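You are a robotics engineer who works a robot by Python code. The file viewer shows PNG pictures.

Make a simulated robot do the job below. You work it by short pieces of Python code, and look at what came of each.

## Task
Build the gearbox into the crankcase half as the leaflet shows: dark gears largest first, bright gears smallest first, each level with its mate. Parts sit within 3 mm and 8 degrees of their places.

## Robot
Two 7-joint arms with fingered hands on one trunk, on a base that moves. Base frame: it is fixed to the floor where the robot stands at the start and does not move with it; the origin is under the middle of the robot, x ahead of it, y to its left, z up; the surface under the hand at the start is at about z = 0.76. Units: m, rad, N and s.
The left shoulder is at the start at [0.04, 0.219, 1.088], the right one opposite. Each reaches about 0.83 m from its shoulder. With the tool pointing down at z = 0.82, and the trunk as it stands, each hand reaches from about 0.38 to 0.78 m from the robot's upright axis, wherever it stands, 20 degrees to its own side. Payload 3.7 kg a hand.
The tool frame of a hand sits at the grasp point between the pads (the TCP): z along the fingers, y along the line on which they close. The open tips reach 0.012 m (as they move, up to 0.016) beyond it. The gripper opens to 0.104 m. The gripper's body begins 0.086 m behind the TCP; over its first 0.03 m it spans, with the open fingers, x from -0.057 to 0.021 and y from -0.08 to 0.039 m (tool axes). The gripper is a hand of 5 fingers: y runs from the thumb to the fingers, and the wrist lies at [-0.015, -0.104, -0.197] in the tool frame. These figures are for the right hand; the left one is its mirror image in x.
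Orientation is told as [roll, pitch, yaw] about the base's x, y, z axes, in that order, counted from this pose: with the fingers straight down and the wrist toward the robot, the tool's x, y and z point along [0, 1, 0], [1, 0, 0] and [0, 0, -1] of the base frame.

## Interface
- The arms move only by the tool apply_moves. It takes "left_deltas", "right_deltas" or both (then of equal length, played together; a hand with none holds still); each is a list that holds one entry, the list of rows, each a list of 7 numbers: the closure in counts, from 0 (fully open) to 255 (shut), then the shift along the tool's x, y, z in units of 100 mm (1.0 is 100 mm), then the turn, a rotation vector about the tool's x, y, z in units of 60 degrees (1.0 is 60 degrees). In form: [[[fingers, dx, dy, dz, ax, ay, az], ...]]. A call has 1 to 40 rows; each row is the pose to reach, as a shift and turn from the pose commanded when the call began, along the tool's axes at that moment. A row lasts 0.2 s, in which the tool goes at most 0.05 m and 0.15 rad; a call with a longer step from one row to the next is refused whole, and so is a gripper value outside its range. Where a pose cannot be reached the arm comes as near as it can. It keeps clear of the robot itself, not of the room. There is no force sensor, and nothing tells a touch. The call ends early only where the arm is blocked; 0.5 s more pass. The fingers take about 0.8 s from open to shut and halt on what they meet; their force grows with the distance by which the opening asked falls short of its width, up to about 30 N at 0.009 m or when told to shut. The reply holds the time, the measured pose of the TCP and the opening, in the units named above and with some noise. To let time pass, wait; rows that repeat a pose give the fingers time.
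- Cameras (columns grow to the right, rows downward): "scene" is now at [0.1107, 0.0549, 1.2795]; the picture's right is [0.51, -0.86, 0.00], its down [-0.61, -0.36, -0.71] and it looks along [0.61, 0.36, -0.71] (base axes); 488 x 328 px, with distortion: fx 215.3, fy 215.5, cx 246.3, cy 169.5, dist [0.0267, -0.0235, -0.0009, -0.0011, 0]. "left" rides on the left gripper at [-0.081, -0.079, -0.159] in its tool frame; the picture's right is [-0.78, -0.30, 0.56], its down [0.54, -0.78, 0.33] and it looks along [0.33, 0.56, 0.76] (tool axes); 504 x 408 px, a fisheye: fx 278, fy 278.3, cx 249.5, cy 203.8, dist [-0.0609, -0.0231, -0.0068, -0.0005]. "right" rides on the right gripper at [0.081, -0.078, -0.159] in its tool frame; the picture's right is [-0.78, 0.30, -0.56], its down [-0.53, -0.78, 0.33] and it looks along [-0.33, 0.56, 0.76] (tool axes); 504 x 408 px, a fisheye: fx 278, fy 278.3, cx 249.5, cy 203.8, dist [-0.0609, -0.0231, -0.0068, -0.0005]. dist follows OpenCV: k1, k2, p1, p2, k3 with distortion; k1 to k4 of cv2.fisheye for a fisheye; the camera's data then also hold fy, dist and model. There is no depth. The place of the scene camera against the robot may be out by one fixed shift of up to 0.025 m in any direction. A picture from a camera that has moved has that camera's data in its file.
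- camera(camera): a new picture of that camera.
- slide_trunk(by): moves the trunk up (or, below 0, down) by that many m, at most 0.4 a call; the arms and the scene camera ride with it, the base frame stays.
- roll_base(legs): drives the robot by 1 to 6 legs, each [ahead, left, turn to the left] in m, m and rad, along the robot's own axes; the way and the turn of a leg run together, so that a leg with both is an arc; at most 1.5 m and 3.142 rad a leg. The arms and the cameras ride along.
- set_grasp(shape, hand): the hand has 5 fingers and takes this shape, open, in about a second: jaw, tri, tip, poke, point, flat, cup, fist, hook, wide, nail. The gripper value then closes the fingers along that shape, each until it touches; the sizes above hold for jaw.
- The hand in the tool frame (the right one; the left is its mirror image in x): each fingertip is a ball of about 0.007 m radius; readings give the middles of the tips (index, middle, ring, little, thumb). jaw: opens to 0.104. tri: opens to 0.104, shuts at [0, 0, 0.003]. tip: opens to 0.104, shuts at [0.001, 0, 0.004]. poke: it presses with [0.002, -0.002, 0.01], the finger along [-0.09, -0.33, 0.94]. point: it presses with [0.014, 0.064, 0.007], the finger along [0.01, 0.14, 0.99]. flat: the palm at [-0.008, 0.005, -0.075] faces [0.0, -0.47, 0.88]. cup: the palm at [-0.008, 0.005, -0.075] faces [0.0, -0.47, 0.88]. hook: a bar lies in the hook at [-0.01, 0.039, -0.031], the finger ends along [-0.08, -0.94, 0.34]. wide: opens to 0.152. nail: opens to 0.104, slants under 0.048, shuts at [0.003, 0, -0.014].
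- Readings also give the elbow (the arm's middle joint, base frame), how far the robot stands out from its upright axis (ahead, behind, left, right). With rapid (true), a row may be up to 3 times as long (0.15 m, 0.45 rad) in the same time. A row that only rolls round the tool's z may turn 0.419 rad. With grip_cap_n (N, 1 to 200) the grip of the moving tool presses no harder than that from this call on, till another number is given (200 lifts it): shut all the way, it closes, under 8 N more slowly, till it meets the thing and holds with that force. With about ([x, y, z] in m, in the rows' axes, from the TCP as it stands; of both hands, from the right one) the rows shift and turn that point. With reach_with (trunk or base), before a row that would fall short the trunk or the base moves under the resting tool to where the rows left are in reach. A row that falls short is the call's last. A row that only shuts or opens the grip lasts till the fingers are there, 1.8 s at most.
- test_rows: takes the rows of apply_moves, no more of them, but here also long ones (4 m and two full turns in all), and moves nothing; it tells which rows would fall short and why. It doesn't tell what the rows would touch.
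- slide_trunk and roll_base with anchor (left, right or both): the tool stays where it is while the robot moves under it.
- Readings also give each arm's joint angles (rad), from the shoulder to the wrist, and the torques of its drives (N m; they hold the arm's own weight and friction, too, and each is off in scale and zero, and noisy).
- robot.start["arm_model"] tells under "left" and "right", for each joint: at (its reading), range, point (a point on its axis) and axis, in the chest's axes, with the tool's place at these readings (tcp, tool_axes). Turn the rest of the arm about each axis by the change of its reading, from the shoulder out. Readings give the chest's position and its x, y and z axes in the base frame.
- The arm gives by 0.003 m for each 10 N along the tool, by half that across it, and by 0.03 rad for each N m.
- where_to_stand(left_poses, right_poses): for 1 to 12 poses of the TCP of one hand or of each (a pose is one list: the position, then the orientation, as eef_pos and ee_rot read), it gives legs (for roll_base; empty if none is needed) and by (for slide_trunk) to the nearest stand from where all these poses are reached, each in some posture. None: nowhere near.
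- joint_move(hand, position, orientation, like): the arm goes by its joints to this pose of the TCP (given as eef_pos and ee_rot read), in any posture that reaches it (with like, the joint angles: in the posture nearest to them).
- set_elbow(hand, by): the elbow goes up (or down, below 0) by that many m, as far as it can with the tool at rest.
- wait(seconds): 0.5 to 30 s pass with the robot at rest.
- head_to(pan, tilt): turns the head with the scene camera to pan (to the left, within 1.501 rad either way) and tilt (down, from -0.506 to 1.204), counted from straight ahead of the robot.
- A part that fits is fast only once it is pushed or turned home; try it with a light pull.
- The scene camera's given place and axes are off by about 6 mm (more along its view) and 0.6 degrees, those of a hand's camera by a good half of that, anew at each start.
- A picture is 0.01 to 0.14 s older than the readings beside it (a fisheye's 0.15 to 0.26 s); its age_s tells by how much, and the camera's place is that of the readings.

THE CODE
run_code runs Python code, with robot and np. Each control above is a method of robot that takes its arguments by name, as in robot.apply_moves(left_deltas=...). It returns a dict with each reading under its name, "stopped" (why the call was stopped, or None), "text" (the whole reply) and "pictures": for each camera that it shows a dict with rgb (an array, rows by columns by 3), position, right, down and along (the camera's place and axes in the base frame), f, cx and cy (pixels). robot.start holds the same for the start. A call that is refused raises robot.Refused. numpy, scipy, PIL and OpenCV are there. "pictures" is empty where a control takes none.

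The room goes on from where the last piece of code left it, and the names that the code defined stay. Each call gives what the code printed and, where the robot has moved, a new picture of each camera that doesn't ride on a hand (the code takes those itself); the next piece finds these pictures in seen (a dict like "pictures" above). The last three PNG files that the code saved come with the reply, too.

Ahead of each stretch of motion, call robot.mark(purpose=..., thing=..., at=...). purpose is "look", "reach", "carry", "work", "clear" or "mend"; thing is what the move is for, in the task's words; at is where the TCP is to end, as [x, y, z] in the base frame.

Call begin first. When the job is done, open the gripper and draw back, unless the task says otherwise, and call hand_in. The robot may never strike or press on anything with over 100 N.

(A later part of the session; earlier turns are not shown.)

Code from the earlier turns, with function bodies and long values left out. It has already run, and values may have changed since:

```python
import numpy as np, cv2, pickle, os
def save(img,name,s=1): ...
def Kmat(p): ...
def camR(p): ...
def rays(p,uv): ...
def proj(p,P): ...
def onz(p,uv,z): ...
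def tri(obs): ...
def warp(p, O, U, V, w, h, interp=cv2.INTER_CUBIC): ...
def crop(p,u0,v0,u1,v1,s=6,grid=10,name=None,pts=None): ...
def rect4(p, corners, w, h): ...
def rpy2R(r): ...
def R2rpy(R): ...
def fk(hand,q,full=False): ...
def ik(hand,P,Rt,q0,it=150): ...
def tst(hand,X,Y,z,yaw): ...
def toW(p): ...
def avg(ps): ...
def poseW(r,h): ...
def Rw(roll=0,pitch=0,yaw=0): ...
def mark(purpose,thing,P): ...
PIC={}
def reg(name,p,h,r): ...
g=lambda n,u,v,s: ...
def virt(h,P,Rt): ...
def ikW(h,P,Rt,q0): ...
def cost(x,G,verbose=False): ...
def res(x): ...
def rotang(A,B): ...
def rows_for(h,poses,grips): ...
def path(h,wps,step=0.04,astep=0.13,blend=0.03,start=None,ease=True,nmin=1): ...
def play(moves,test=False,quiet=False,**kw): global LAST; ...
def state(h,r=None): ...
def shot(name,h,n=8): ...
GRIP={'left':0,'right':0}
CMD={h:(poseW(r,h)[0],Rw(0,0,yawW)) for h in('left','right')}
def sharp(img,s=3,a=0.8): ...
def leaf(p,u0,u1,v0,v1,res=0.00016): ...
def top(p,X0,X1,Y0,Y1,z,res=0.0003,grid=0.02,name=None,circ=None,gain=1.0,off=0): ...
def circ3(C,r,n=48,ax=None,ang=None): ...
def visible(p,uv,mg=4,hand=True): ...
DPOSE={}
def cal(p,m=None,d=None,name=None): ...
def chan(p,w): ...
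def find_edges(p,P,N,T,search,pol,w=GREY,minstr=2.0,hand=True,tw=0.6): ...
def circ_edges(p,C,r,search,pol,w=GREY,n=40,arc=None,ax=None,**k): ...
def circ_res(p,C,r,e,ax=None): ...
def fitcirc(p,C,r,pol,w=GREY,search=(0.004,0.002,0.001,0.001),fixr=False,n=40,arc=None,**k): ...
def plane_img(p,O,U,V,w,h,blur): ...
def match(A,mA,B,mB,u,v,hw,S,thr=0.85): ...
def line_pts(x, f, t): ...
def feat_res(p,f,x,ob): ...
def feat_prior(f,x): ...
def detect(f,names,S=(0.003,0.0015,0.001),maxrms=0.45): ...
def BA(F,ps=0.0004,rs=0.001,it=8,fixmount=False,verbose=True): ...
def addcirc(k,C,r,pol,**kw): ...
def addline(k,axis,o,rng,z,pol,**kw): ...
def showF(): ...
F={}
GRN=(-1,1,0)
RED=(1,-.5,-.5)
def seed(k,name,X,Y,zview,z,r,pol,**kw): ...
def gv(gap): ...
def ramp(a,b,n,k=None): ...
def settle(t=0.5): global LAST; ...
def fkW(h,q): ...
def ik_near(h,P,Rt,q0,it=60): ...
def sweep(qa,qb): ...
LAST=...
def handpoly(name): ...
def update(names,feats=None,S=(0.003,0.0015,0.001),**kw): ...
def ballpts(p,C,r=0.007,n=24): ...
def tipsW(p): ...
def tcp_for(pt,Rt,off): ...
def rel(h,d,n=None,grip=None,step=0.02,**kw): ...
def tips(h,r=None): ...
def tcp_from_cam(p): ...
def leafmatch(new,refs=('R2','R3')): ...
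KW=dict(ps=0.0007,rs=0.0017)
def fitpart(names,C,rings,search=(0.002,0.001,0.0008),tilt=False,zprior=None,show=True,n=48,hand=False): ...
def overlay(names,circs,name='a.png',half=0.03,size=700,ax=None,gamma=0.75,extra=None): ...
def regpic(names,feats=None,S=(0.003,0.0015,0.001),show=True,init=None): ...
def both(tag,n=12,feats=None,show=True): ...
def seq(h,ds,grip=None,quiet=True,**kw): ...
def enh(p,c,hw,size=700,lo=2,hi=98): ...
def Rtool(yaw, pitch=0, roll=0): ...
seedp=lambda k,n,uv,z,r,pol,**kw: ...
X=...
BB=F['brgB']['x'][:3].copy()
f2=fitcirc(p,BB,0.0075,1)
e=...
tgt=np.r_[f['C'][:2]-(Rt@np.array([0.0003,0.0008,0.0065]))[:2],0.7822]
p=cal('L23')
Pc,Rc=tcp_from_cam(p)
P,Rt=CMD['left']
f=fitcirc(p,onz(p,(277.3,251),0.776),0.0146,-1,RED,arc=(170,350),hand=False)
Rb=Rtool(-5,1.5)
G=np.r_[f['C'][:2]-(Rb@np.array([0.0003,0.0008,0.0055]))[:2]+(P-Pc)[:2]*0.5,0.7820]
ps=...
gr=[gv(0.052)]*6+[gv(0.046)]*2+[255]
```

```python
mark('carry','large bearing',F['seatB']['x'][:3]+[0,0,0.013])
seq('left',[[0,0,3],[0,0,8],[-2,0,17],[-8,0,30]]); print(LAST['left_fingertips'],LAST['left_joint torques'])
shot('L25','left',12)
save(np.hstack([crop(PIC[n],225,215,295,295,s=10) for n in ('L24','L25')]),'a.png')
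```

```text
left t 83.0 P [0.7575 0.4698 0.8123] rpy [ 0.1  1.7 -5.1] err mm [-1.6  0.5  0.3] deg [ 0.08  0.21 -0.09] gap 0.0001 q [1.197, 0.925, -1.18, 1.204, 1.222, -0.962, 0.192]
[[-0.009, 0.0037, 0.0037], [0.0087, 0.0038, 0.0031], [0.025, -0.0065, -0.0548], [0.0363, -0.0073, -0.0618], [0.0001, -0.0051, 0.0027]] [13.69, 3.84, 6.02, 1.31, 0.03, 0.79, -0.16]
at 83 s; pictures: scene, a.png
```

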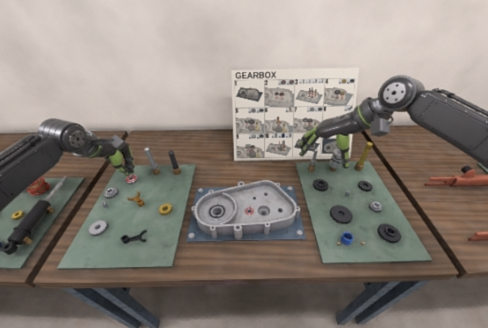

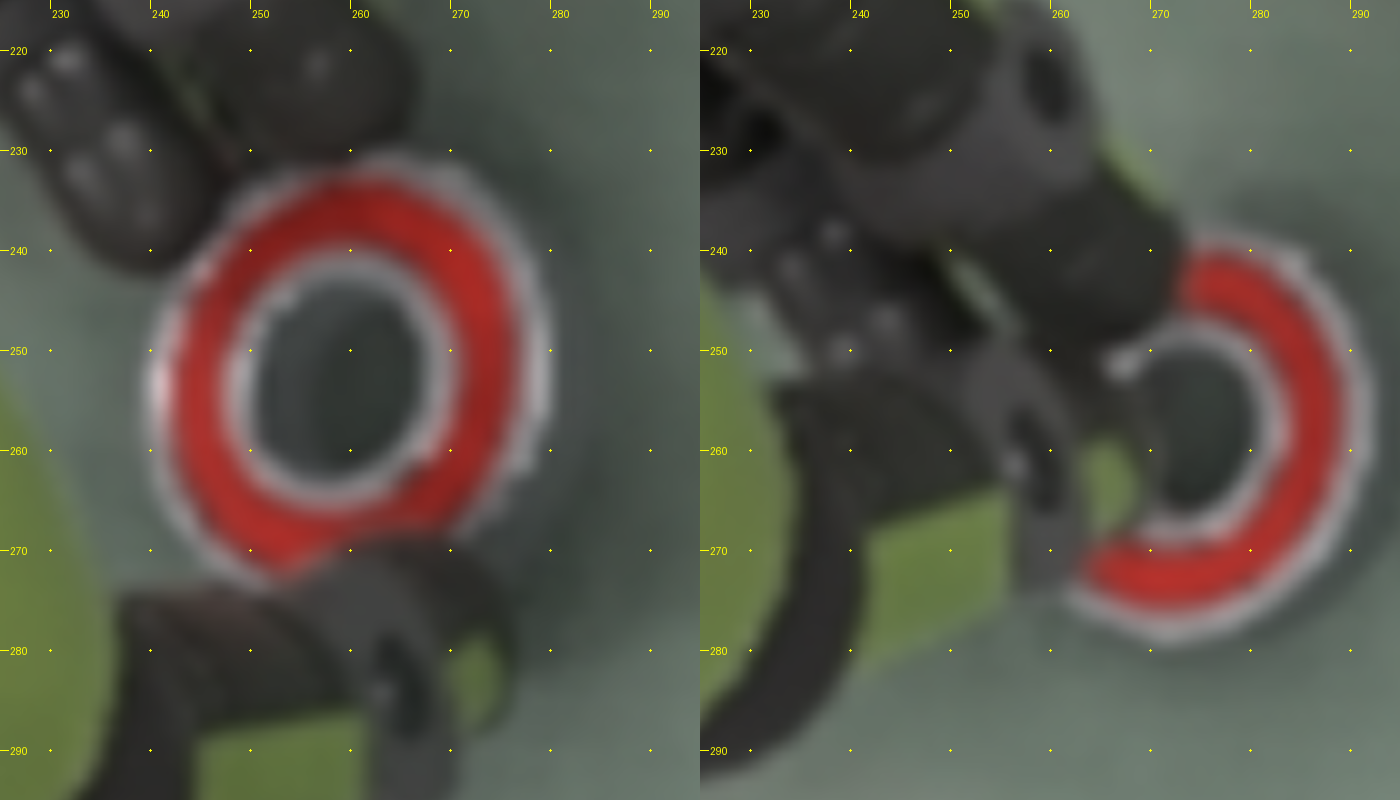

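```python
def intool(name,uv,ring,r,zguess,arc=None):
    p=cal(name); Pc,Rc=tcp_from_cam(p); out=[]
    for dz in (zguess,):
        C=onz(p,uv,Pc[2]-dz)
        f=fitcirc(p,C,r,-1,RED,search=(0.002,0.001,0.001),hand=False,arc=arc); f2=fitcirc(p,C,ring,1,RED,search=(0.002,0.001,0.001),hand=False,arc=arc)
        print(name,'tool',(Rc.T@(f['C']-Pc)*1e3).round(1),'mean r',round((f['r']+f2['r'])*500,3),'W',f['C'].round(4),'tcp',Pc.round(4),'cmd',PIC[name]['cmd'][0].round(4),'read',PIC[name]['tcp'][0].round(4))
    return f
intool('L6',(268.5,263.5),0.0083,0.0116,0.0165); intool('L7',(255,252),0.0083,0.0116,0.0042); intool('L9',(255,252),0.0083,0.0116,0.0042)
intool('L21',(268.4,256.6),0.0098,0.0146,0.022); intool('L22',(259.8,254.5),0.0098,0.0146,0.008); intool('L24',(259.3,252.5),0.0098,0.0146,0.007)
intool('L23',(277.3,251),0.0098,0.0146,0.044,arc=(170,330)); f=intool('L25',(274,258),0.0098,0.0146,0.035,arc=(150,310))
```

```text
L6 tool [-0.2 -7.6 16.5] mean r 9.931 W [0.7115 0.3407 0.7767] tcp [0.7187 0.3382 0.7932] cmd [0.7185 0.3375 0.793 ] read [0.7183 0.3385 0.7934]
L7 tool [1.2 0.7 4.2] mean r 9.997 W [0.7138 0.3416 0.7761] tcp [0.7127 0.3407 0.7803] cmd [0.7117 0.3402 0.7806] read [0.7118 0.3408 0.7804]
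L9 tool [1.3 0.5 4.2] mean r 9.987 W [0.6168 0.0926 0.8055] tcp [0.616  0.0916 0.8097] cmd [0.6136 0.0908 0.809 ] read [0.6144 0.0928 0.8104]
L21 tool [ 0.7 -0.1 22. ] mean r 12.466 W [0.7716 0.4698 0.7743] tcp [0.7727 0.469  0.7963] cmd [0.7719 0.4687 0.799 ] read [0.7722 0.4686 0.7984]
L22 tool [ 0.6 -1.5  8.1] mean r 12.303 W [0.7684 0.4681 0.7781] tcp [0.7702 0.4674 0.7861] cmd [0.7694 0.4684 0.7849] read [0.7697 0.4683 0.7853]
L24 tool [-0.2 -0.5  7. ] mean r 12.445 W [0.7663 0.4698 0.7756] tcp [0.767  0.47   0.7826] cmd [0.7671 0.4693 0.782 ] read [0.7667 0.4699 0.7843]
L23 tool [ 1.  10.2 43.5] mean r 12.298 W [0.767  0.4694 0.7772] tcp [0.7589 0.4692 0.8212] cmd [0.7594 0.4684 0.8209] read [0.7599 0.4688 0.8218]
L25 tool [ 3.1  2.5 34.9] mean r 12.483 W [0.7611 0.4718 0.7764] tcp [0.7595 0.4689 0.8114] cmd [0.7591 0.4693 0.812 ] read [0.7575 0.4698 0.8123]
at 83 s; pictures: none, as the robot has not moved
```

```python
P,Rt=CMD['left']; p=cal('L25'); C=onz(p,proj(p,f['C']),0.7752); print(C)
Rb=Rtool(-5,1.5); G=np.r_[C[:2]-(Rb@np.array([0.0008,0.0005,0.0045]))[:2],0.7796]; print(G)
mark('mend','large bearing',G)
ps=[(np.r_[P[:2]*.6+G[:2]*.4,0.811],Rt),(np.r_[P[:2]*.2+G[:2]*.8,0.807],Rb),(np.r_[G[:2],0.802],Rb),(np.r_[G[:2],0.796],Rb),(np.r_[G[:2],0.788],Rb),(np.r_[G[:2],0.782],Rb)]+[(G,Rb)]*3
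gr=[gv(0.052)]*6+[gv(0.046)]*2+[255]
r=play({'left':(ps,gr)},quiet=True,grip_cap_n=10); settle(); state('left'); print(LAST['left_fingertips'],LAST['left_joint torques'])
shot('L26','left',12); intool('L26',(256,251.5),0.0098,0.0146,0.005)
save(np.hstack([crop(PIC[n],225,215,295,295,s=10) for n in ('L24','L26')]),'a.png')
```

```text
[0.76165471 0.47231939 0.7752    ]
[0.76120441 0.47155573 0.7796    ]
left t 86.3 P [0.76   0.4718 0.7815] rpy [ 0.1  1.7 -5.1] err mm [-1.2  0.3  1.9] deg [ 0.08  0.21 -0.09] gap 0.0281 q [1.143, 0.902, -1.18, 1.15, 1.218, -0.895, 0.162]
[[-0.0093, 0.0213, 0.0035], [0.0089, 0.0207, 0.0038], [0.0251, -0.0077, -0.0617], [0.0357, -0.0076, -0.0681], [-0.0007, -0.0223, 0.0034]] [14.16, 3.91, 5.88, 1.47, 0.0, 0.67, -0.1]
L26 tool [0.1 1.4 5. ] mean r 12.533 W [0.7624 0.4717 0.774 ] tcp [0.7612 0.4717 0.779 ] cmd [0.7612 0.4716 0.7796] read [0.76   0.4718 0.7815]
at 86 s; pictures: scene, a.png
```

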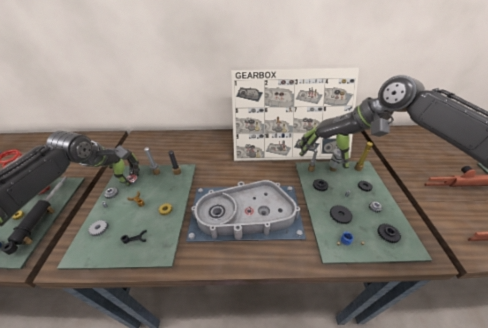

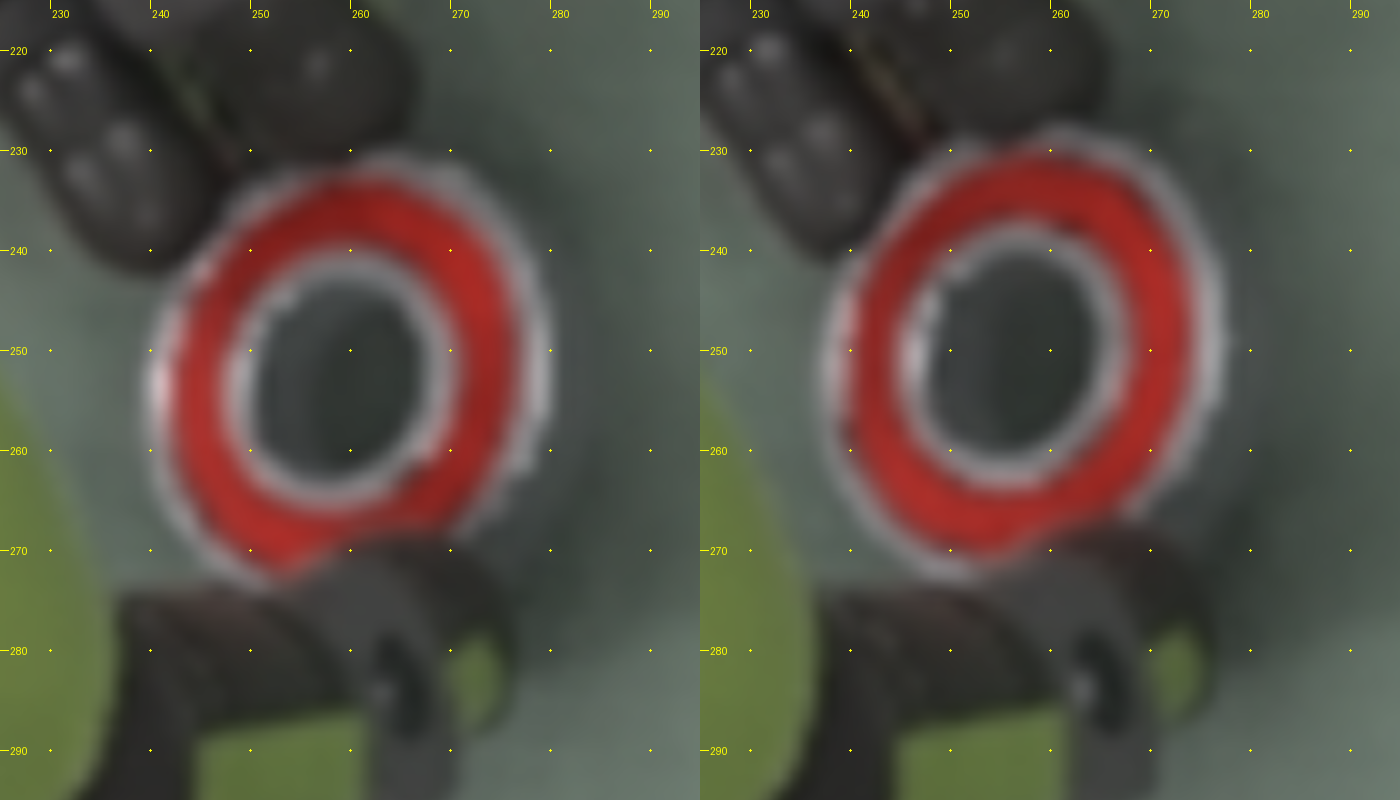

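```python
mark('carry','large bearing',F['seatB']['x'][:3]+[0,0,0.013])
seq('left',[[0,0,3],[0,0,8],[-2,0,17],[-8,0,30]]); print(LAST['left_fingertips'],LAST['left_joint torques'])
shot('L27','left',12); intool('L27',(256,250),0.0098,0.0146,0.005)
save(np.hstack([crop(PIC[n],225,215,295,295,s=10) for n in ('L26','L27')]),'a.png')
```

```text
left t 88.1 P [0.7514 0.4703 0.8098] rpy [ 0.1  1.7 -5.1] err mm [-1.8 -1.2  0.2] deg [ 0.08  0.21 -0.09] gap 0.0229 q [1.19, 0.951, -1.194, 1.236, 1.227, -0.948, 0.204]
[[-0.0089, 0.0172, 0.0042], [0.0088, 0.0182, 0.0032], [0.0254, -0.0046, -0.0662], [0.0367, -0.0064, -0.0719], [0.0007, -0.0179, 0.0022]] [13.62, 4.14, 6.51, 1.37, 0.03, 0.78, -0.12]
L27 tool [ 0.  -1.6  5.1] mean r 11.802 W [0.75   0.4712 0.8047] tcp [0.7518 0.471  0.8097] cmd [0.7532 0.4716 0.8096] read [0.7514 0.4703 0.8098]
at 88 s; pictures: scene, a.png
```

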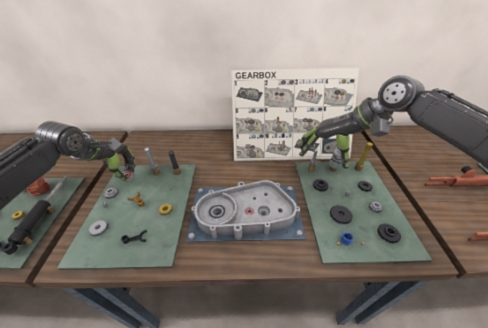

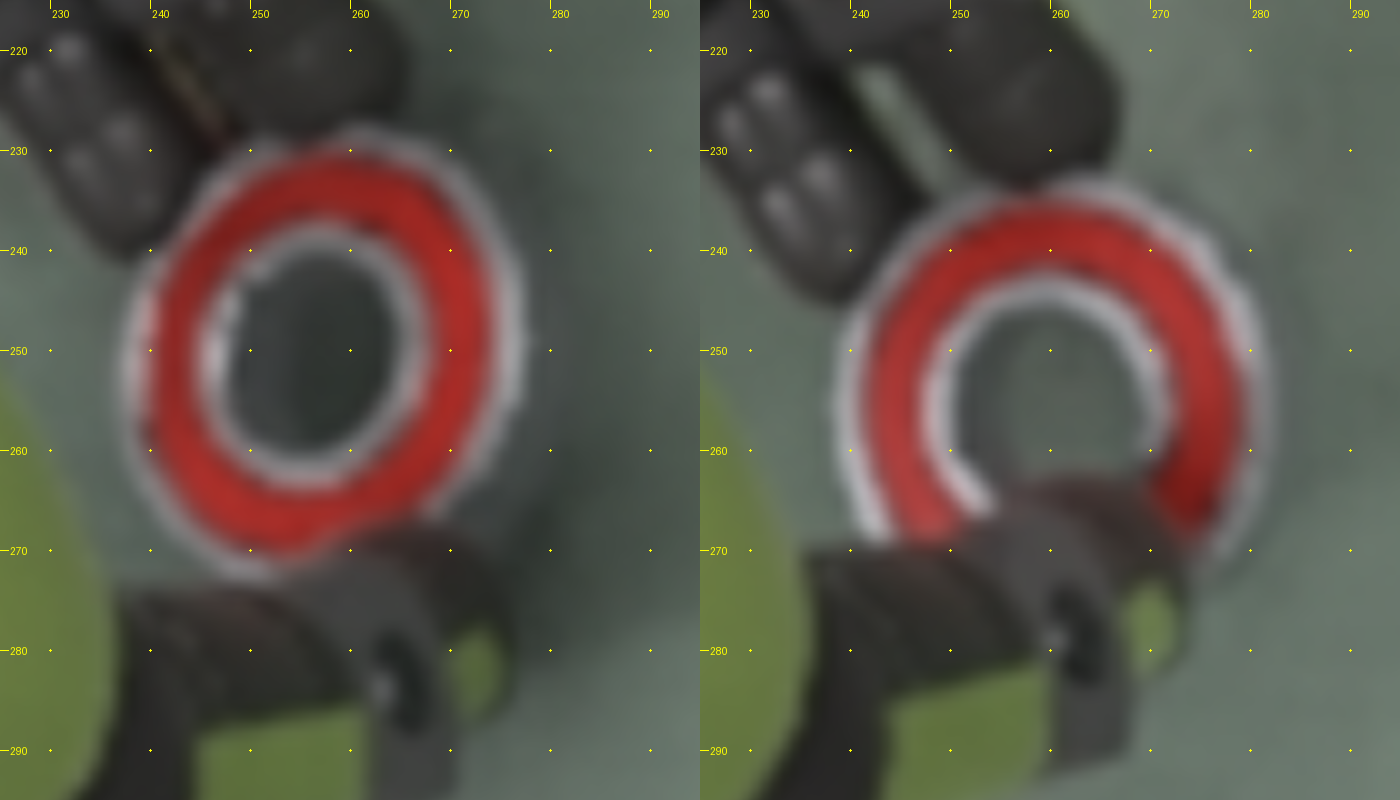

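```python
P,Rt=CMD['left']
mark('mend','large bearing',np.r_[P[:2],0.795])
ps=[(np.r_[P[:2],z],Rt) for z in (0.803,0.795,0.788,0.7835,0.7815,0.7815,0.7815,0.787,0.797)]
play({'left':(ps,[255]*6+[gv(0.050)]*3)},quiet=True); state('left')
r=robot.set_grasp(shape='nail',hand='left'); LAST=r; GRIP['left']=0; settle(); state('left'); print(LAST['left_fingertips'])
shot('L28','left',12); save(PIC['L28']['rgb'],'a.png',2.5)
```

```text
left t 91.1 P [0.752  0.4711 0.7977] rpy [ 0.1  1.7 -5.1] err mm [-1.2 -0.4  0.7] deg [ 0.08  0.21 -0.09] gap 0.0507 q [1.162, 0.944, -1.187, 1.225, 1.216, -0.925, 0.202]
left t 92.6 P [0.7519 0.471  0.7975] rpy [ 0.1  1.7 -5.1] err mm [-1.3 -0.5  0.5] deg [ 0.08  0.21 -0.09] gap 0.1039 q [1.162, 0.944, -1.187, 1.225, 1.216, -0.925, 0.202]
[[-0.0003, 0.0577, 0.0025], [0.0085, -0.0044, -0.0475], [0.0258, -0.007, -0.0556], [0.0361, -0.0077, -0.0616], [0.0003, -0.0603, 0.0021]]
at 93 s; pictures: scene, a.png
```

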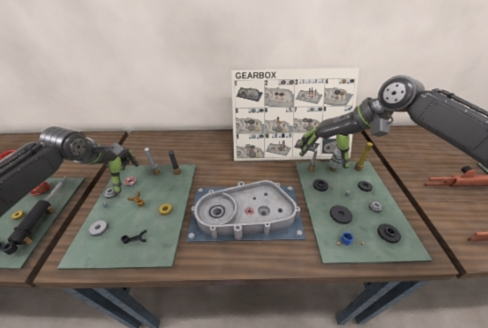

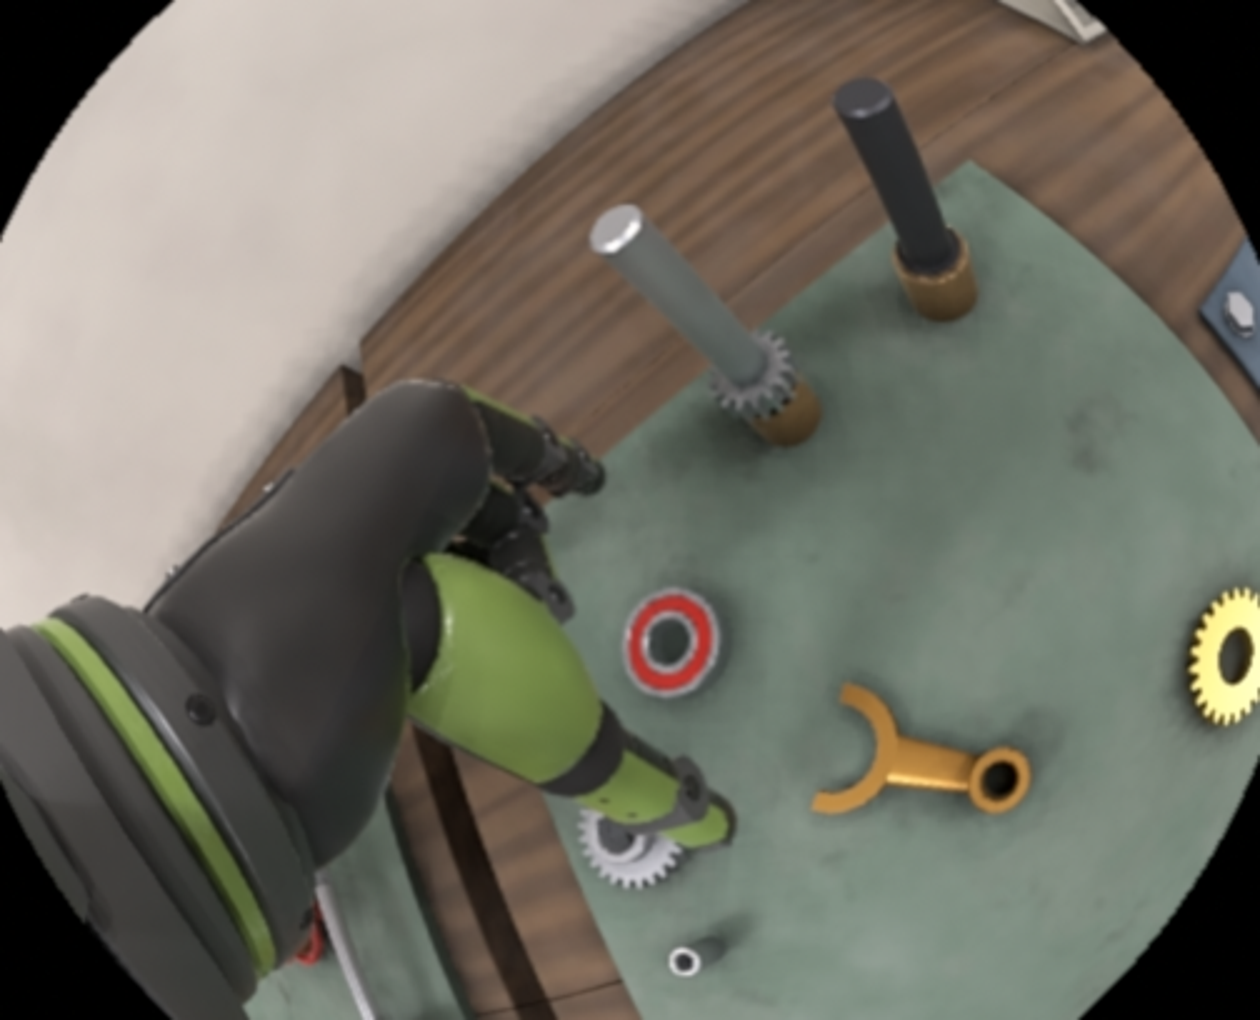

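```python
handpoly('L28'); f=intool('L28',(268,257),0.0098,0.0146,0.022); p=cal('L28'); BB=onz(p,proj(p,f['C']),0.7752); print(BB)
Rb=Rtool(-5,0); G=np.r_[BB[:2],0.795]
mark('reach','large bearing',np.r_[BB[:2],0.775])
play({'left':([(G,Rb)]*3,gv(0.044))},quiet=True); settle(); state('left'); print(LAST['left_fingertips'])
shot('L29','left',12); p=cal('L29'); T=tipsW(p)
crop(p,200,180,330,320,s=7,name='a.png',pts=np.vstack([ballpts(p,T[i]) for i in (0,4)]))
S=reg('S29',avg([robot.camera(camera='scene')['pictures']['scene'] for i in range(8)]),'scene',LAST); crop(S,90,120,170,200,s=10,name='b.png')
```

```text
L28 tool [ 1.5  0.4 22. ] mean r 12.539 W [0.7517 0.473  0.775 ] tcp [0.7519 0.4715 0.797 ] cmd [0.7532 0.4716 0.797 ] read [0.7519 0.471  0.7975]
[0.75165124 0.47290713 0.7752    ]
left t 94.2 P [0.7513 0.4725 0.7952] rpy [ 0.2  0.2 -5. ] err mm [-0.4 -0.5  0.2] deg [0.19 0.16 0.02] gap 0.0474 q [1.145, 0.962, -1.183, 1.248, 1.204, -0.892, 0.215]
[[-0.0012, 0.0281, -0.0143], [0.0089, -0.0043, -0.0483], [0.0258, -0.007, -0.0556], [0.0361, -0.0077, -0.0616], [-0.0001, -0.0325, -0.0118]]
at 94 s; pictures: scene, a.png, b.png
```

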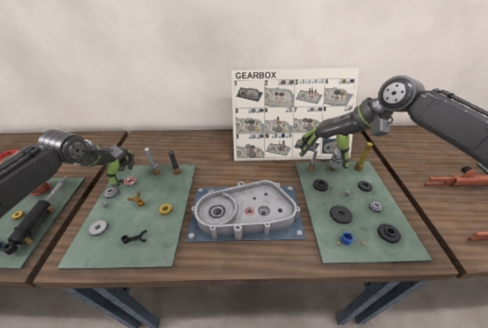

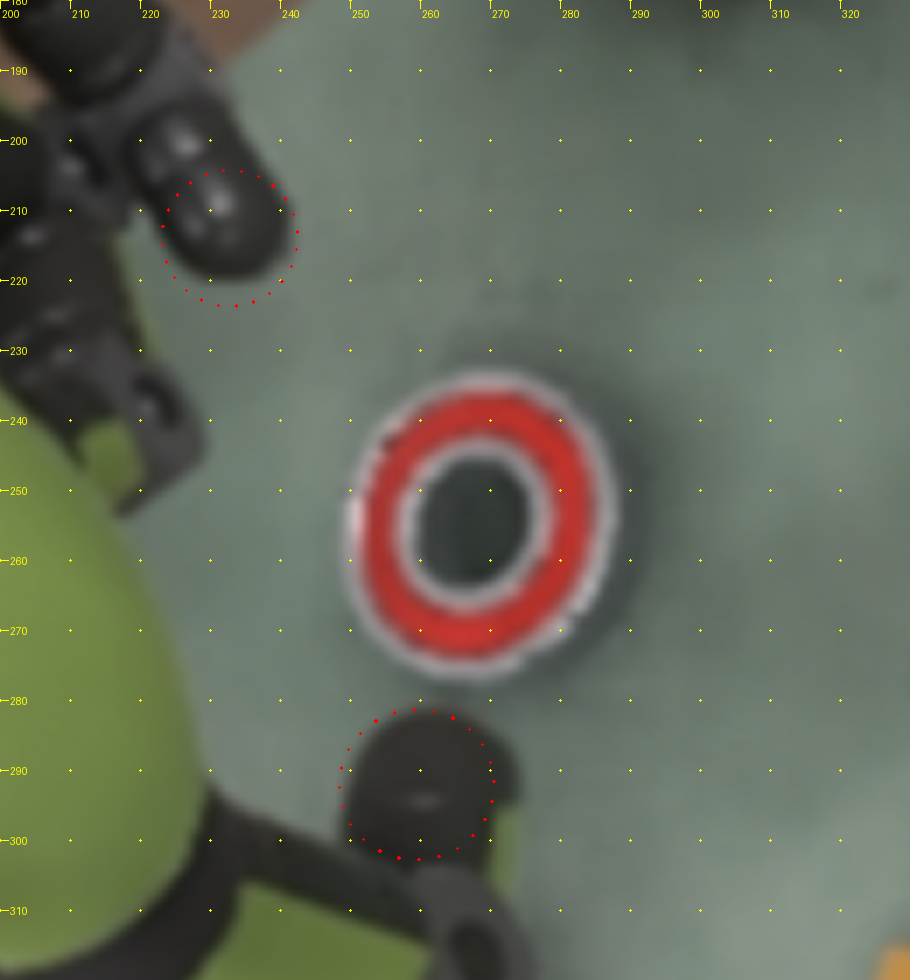

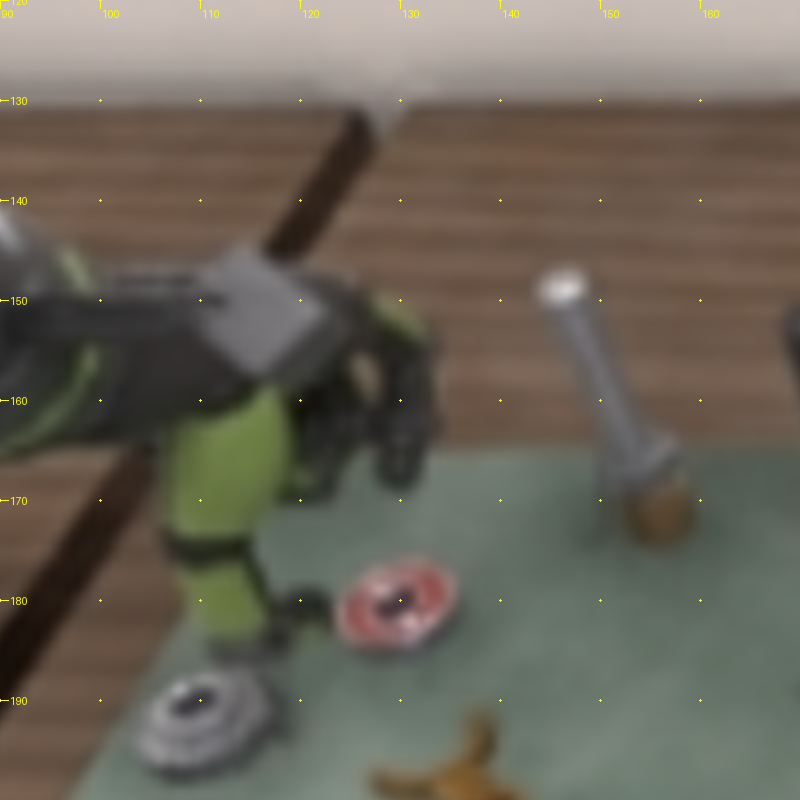

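```python
handpoly('L29'); f=intool('L29',(268,254.5),0.0098,0.0146,0.0198); p=cal('L29'); BB=onz(p,proj(p,f['C']),0.7752); Pc,Rc=tcp_from_cam(p); print(BB,Pc)
P,Rt=CMD['left']; Rb=Rtool(-5,2.0); mid=np.array([-0.0002,-0.0015,-0.013])
G=np.r_[BB[:2],0.7672+0.006]-Rb@mid+np.r_[(P-Pc)[:2]*0.7,0]; print(G)
ps=[(np.r_[G[:2],z],Rb) for z in (0.788,0.777,0.768,0.763,G[2],G[2],G[2])]
play({'left':(ps,[GRIP['left']]*6+[255])},quiet=True,grip_cap_n=5); settle(); state('left'); print(LAST['left_fingertips'],LAST['left_joint torques'])
shot('L30','left',12); p=cal('L30'); T=tipsW(p)
crop(p,200,190,300,310,s=8,name='a.png',pts=np.vstack([ballpts(p,T[i]) for i in (0,4)]))
```

```text
L29 tool [-0.4  0.6 19.8] mean r 12.505 W [0.7532 0.472  0.7758] tcp [0.7528 0.4724 0.7956] cmd [0.7517 0.4729 0.795 ] read [0.7513 0.4725 0.7952]
[0.75355656 0.47223496 0.7752    ] [0.75279932 0.47243646 0.79563233]
[0.75381175 0.47267255 0.76015557]
left t 97.3 P [0.7535 0.472  0.7608] rpy [-0.1  1.6 -5. ] err mm [-0.3 -0.7  0.6] deg [-0.09 -0.39 -0.03] gap 0.0303 q [1.101, 0.909, -1.187, 1.157, 1.213, -0.85, 0.171]
[[-0.0023, 0.0222, -0.0139], [0.009, -0.0039, -0.0558], [0.0248, -0.0069, -0.0623], [0.0358, -0.0072, -0.0684], [-0.0019, -0.0236, -0.0154]] [12.37, 4.14, 4.75, 1.29, 0.07, 0.24, -0.13]
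at 97 s; pictures: scene, a.png
```

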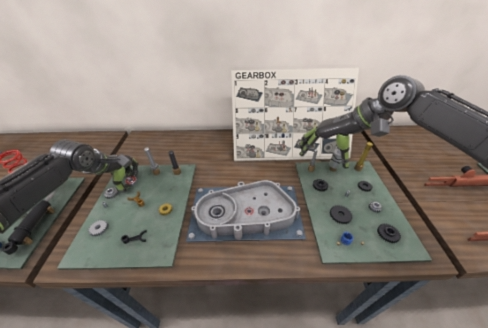

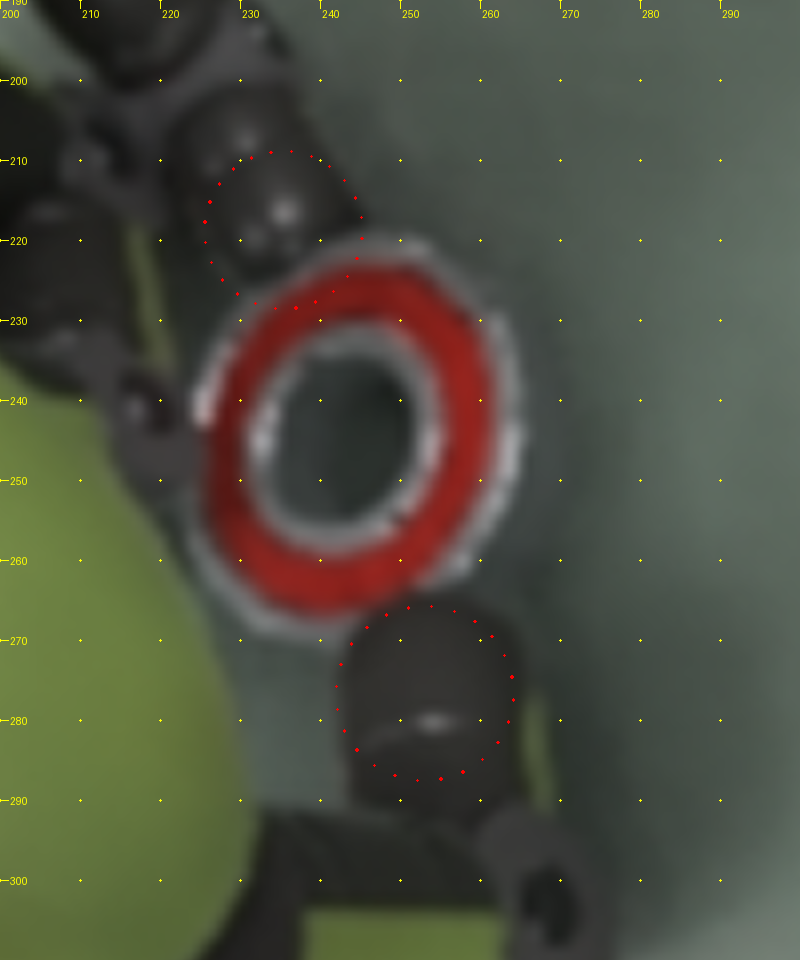

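```python
mark('carry','large bearing',F['seatB']['x'][:3]+[0,0,-0.005])
seq('left',[[0,0,3],[0,0,9],[0,0,17],[-3,0,25],[-9,0,33]]); print(LAST['left_fingertips'],LAST['left_joint torques'])
shot('L31','left',12)
save(np.hstack([crop(PIC[n],210,205,280,290,s=10) for n in ('L30','L31')]),'a.png')
BRB=[dict(r=0.0147,pol=-1,w=RED,rw=5000),dict(r=0.0103,pol=1,w=RED,rw=5000)]
for n in('L30','L31'):
    p=cal(n); Pc,Rc=tcp_from_cam(p); C,ax=fitpart([n],onz(p,(243.5,245),Pc[2]+0.016),BRB,tilt=True,search=(0.003,0.002,0.001)); print((Rc.T@(C-Pc)*1e3).round(1))
```

```text
left t 99.4 P [0.7439 0.4712 0.7929] rpy [-0.1  1.8 -5. ] err mm [-0.9 -1.4 -0.3] deg [-0.07 -0.16 -0.03] gap 0.0302 q [1.155, 0.969, -1.208, 1.258, 1.218, -0.909, 0.223]
[[-0.0023, 0.0222, -0.0139], [0.0096, -0.0032, -0.0564], [0.0253, -0.0058, -0.0643], [0.036, -0.0061, -0.0688], [-0.0034, -0.0228, -0.0146]] [13.73, 4.19, 6.32, 1.51, 0.0, 0.77, -0.1]
C [753.78 469.61 776.61] tilt [0.9 0.4] ['L30 r14.72 n48 m0.16', 'L30 r10.24 n48 m0.17']
[ -2.3  -0.5 -16. ]
C [744.48 468.59 808.21] tilt [ 1.7 -0.2] ['L31 r14.72 n47 m0.12', 'L31 r10.21 n48 m0.14']
[ -2.2  -0.2 -15.6]
at 99 s; pictures: scene, a.png
```

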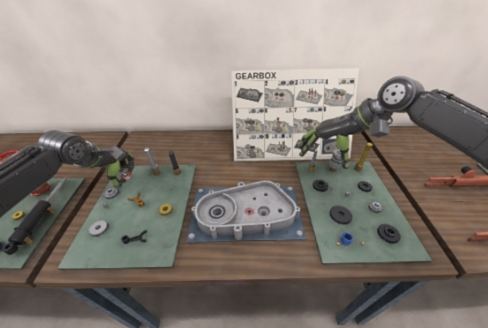

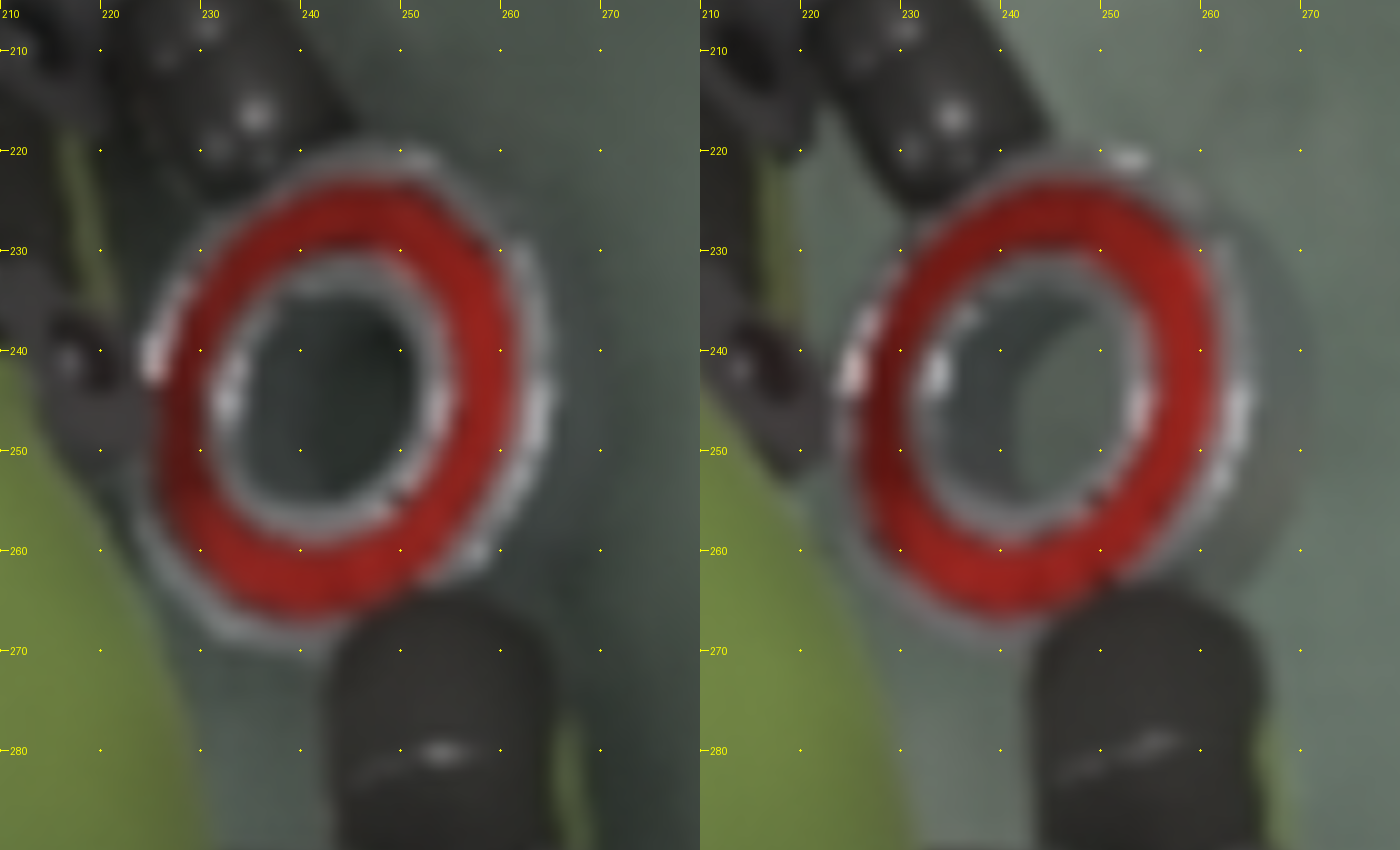

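```python
SB=np.r_[F['seatB']['x'][:2],0.789]; offB=np.array([-0.0022,-0.0002,-0.0156]); Rs=Rtool(-55,1.0)
H=SB+[0,0,0.014]-Rs@offB-[0.001,0.0005,0.0005]; print(SB,H); P,Rt=CMD['left']
ps=path('left',[([0.70,0.465,0.835],Rtool(-8,1.5)),([0.66,0.39,0.84],Rtool(-15,1.5)),(H+[0.002,0.05,0.05],Rs),(H+[0,0.004,0.035],Rs),(H,Rs)],step=0.035,astep=0.1,blend=0.02)
mark('carry','large bearing',H)
play({'left':(ps,None)},quiet=True); settle(); state('left'); print(LAST['left_fingertips'])
nm=both('32')
save(PIC['L32']['rgb'],'a.png',2.5); crop(PIC['R32'],60,40,190,170,s=8,name='b.png')
BRB=[dict(r=0.0147,pol=-1,w=RED),dict(r=0.0102,pol=1,w=RED)]
Pc,Rc=tcp_from_cam(cal('L32')); C,ax=fitpart(nm,Pc+Rc@offB,BRB,search=(0.003,0.002,0.001)); fitpart(nm,C,BRB,tilt=True); print('off',(C-SB)*1e3,'in tool',Rc.T@(C-Pc)*1e3,Pc,CMD['left'][0])
```

```text
[0.61460273 0.05148608 0.789     ] [0.61536341 0.05230717 0.78689889]
left t 104.3 P [0.6139 0.053  0.7873] rpy [  0.1   1.  -54.7] err mm [-1.4  0.7  0.4] deg [ 0.01 -0.06  0.35] gap 0.03 q [1.173, 0.426, -1.375, 1.695, 1.026, -1.033, 0.323]
[[-0.0023, 0.0222, -0.0139], [0.0096, -0.0032, -0.0564], [0.0252, -0.0058, -0.0637], [0.036, -0.0061, -0.0688], [-0.0023, -0.024, -0.0134]]
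L32 [ 0.97 -0.04  0.94] [-0.01 -0.08  0.01] {'kickH': 2.8, 'dowN': 3.6, 'b1': 2.1, 'b4': 5.5, 'b5': 4.5, 'boltNR': 1.5}
R32 [ 0.53  0.4  -0.06] [ 0.02 -0.03 -0.01] {'kickH': 2.5, 'drumH': 3.3, 'dowF': 1.1, 'dowN': 1.6, 'b3': 3.1, 'b4': 0.7, 'b5': 3.2, 'b6': 2.9, 'boltFL': 0.1, 'boltFR': 0.8, 'boltNR': 1.5}
C [613.27  51.02 801.65] tilt [-0. -0.] ['L32 r14.74 n48 m0.14', 'L32 r10.20 n48 m0.13', 'R32 r14.68 n42 m0.12', 'R32 r9.88 n48 m0.08']
C [613.27  51.02 801.65] tilt [-0.2 -0.1] ['L32 r14.72 n48 m0.17', 'L32 r10.19 n48 m0.11', 'R32 r14.67 n42 m0.11', 'R32 r9.87 n48 m0.07']
off [-1.33169461 -0.46696506 12.64727152] in tool [ -1.84430803  -0.50906847 -15.23126956] [0.61491462 0.05191451 0.78641083] [0.61536341 0.05230717 0.78689889]
at 104 s; pictures: scene, a.png, b.png
```

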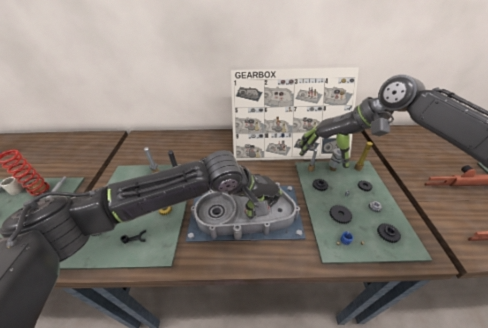

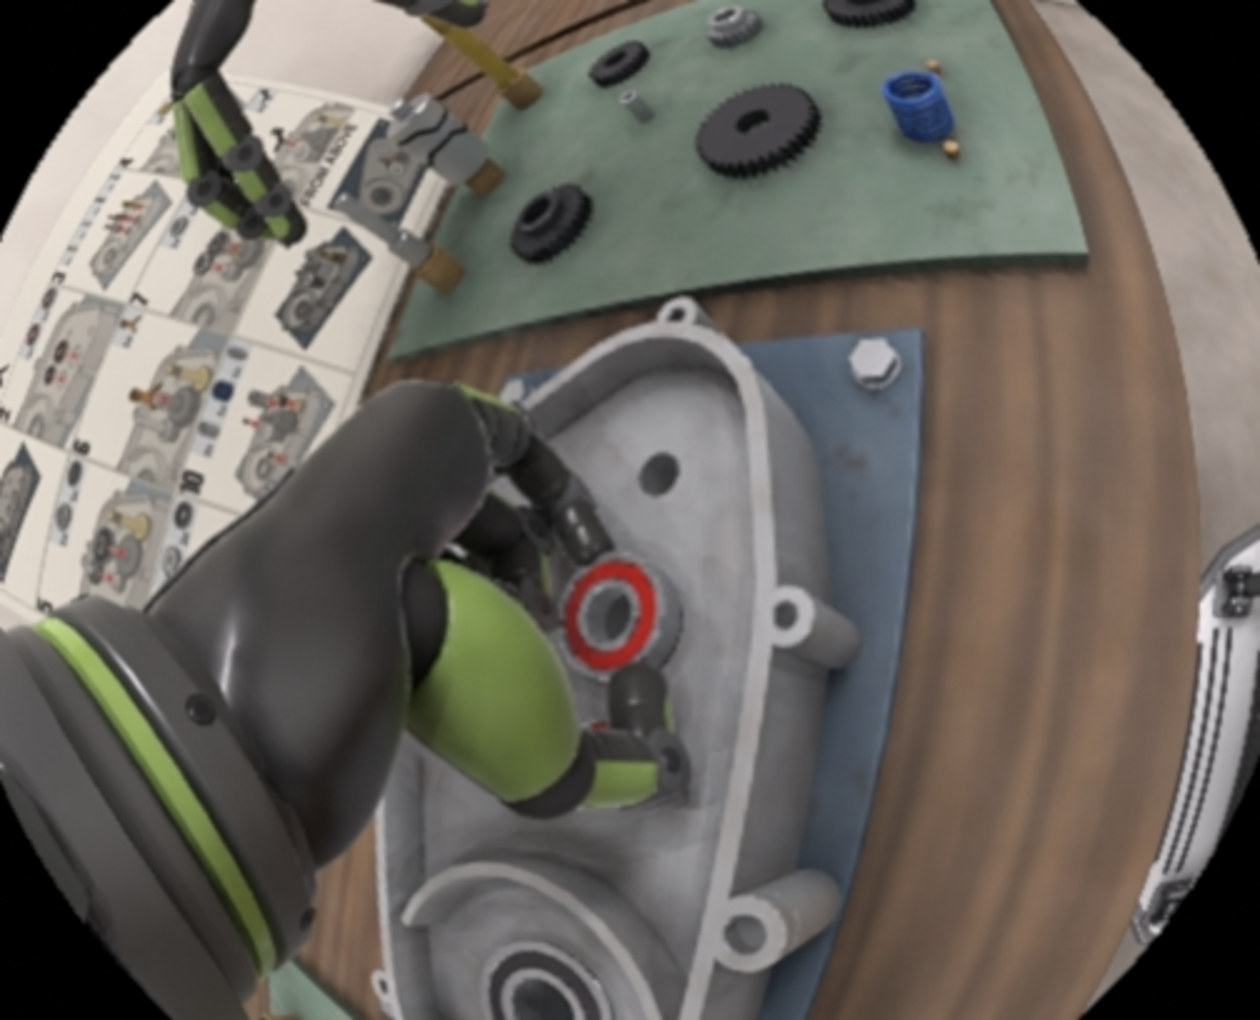

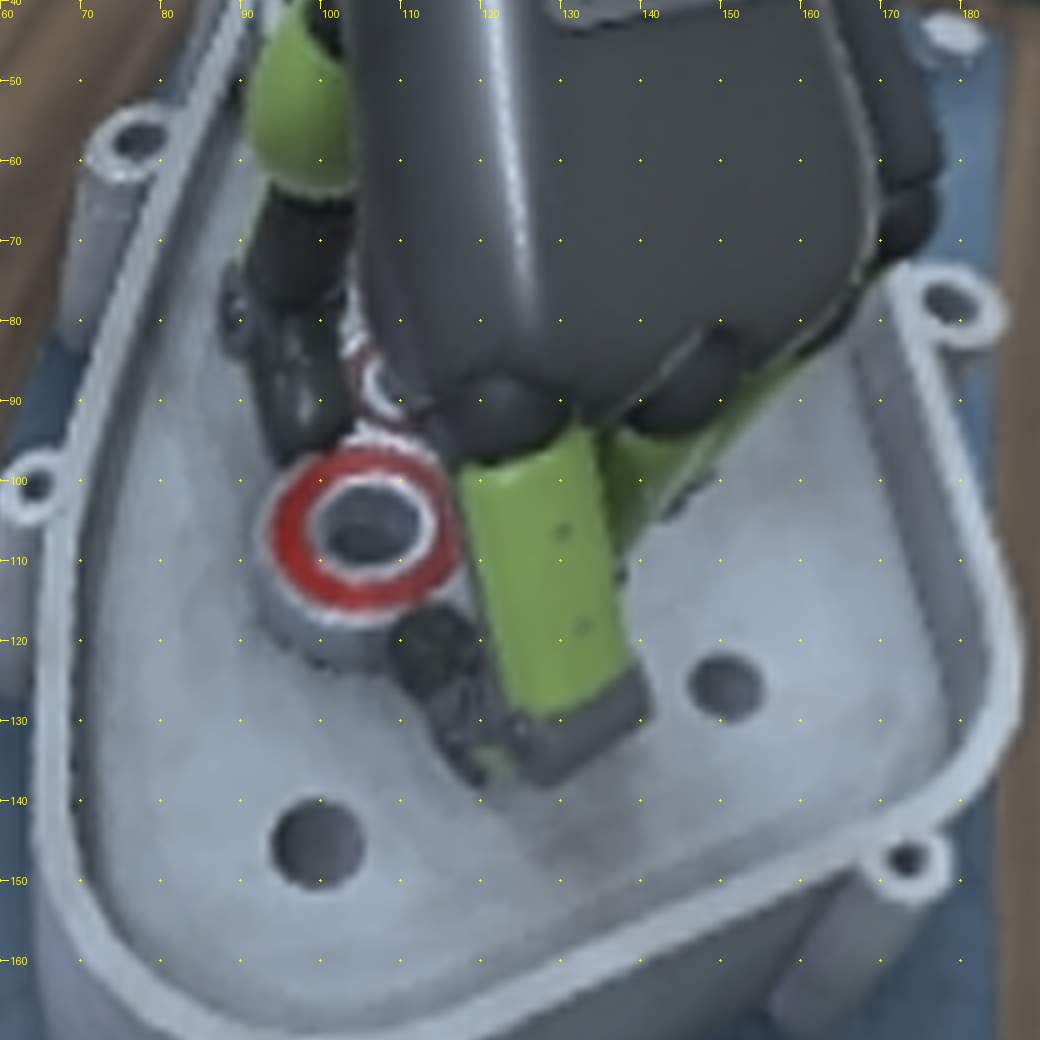

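```python
seq('left',[[1.1,0.4,-1.2],[1.5,0.5,-3.2]])
nm=both('33',show=False)
C,ax=fitpart(nm,C+[0.0013,0.0005,-0.0032],BRB); print('off',(C-SB)*1e3,LAST['left_joint torques'])
overlay(nm,[np.r_[C,0.0175],np.r_[SB,0.0179]],half=0.035)
```

```text
left t 105.6 P [0.6156 0.0531 0.7833] rpy [  0.1   1.  -54.8] err mm [-1.2  0.3 -0.4] deg [ 0.06 -0.03  0.23] gap 0.03 q [1.169, 0.424, -1.375, 1.684, 1.028, -1.026, 0.312]
C [615.56  51.69 799.13] tilt [-0. -0.] ['L33 r14.74 n48 m0.17', 'L33 r10.22 n48 m0.12', 'R33 r14.76 n43 m0.08', 'R33 r9.90 n48 m0.07']
off [ 0.95837829  0.20324459 10.12536137] [14.33, 0.23, 6.68, 2.48, -0.06, 0.72, -0.11]
at 106 s; pictures: scene, a.png
```

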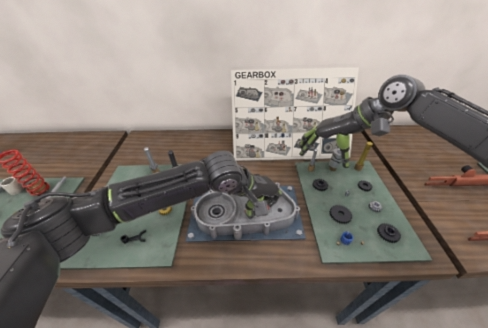

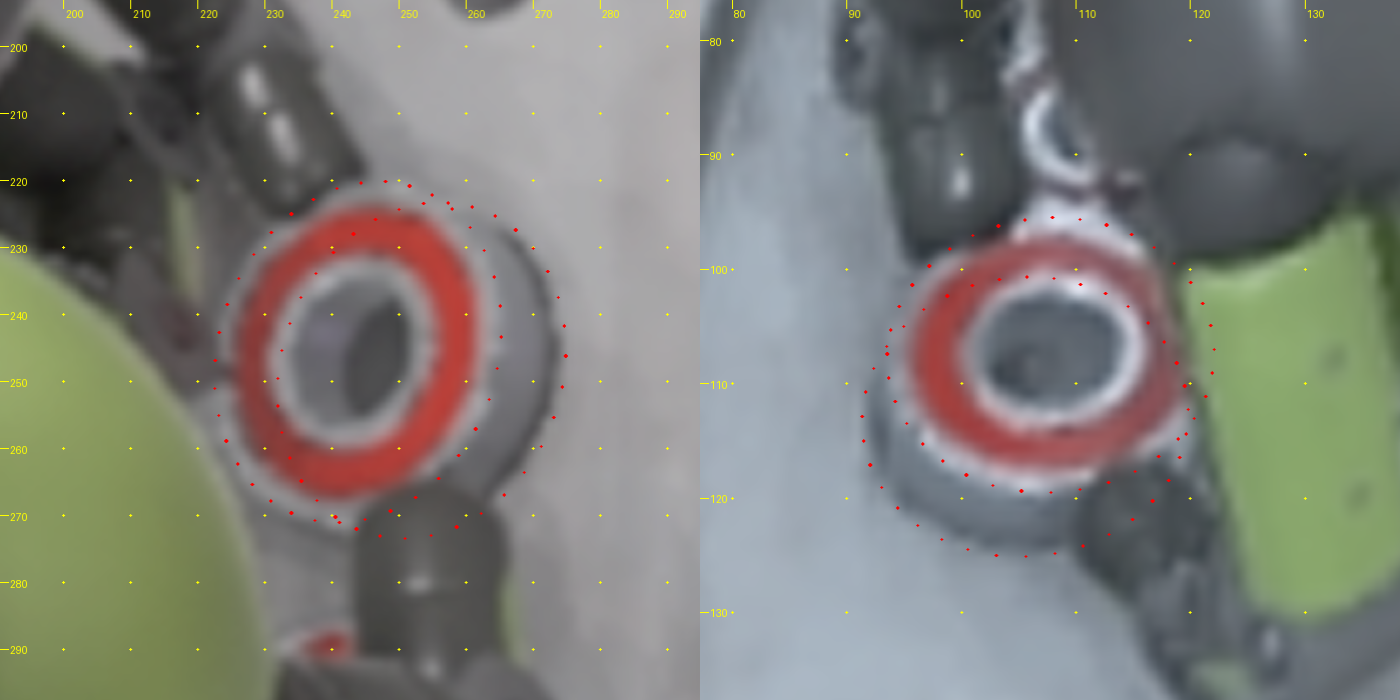

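```python
seq('left',[[-0.7,-0.1,-0.6],[-0.7,-0.1,-1.4]])
nm=both('34',show=False)
C,ax=fitpart(nm,C+[-0.0007,-0.0001,-0.0014],BRB); print('off',(C-SB)*1e3,LAST['left_joint torques'])
```

```text
left t 106.6 P [0.6151 0.053  0.7842] rpy [ -0.1   1.  -54.7] err mm [-1.1  0.3  1.9] deg [-0.05  0.03  0.29] gap 0.0301 q [1.168, 0.426, -1.377, 1.688, 1.025, -1.025, 0.316]
C [614.33  51.81 798.53] tilt [-0. -0.] ['L34 r14.73 n48 m0.16', 'L34 r10.22 n48 m0.14', 'R34 r14.68 n42 m0.12', 'R34 r9.87 n48 m0.08']
off [-0.27196315  0.31916422  9.52651475] [13.65, 0.57, 6.28, 2.11, -0.04, 0.58, -0.13]
at 107 s; pictures: scene
```

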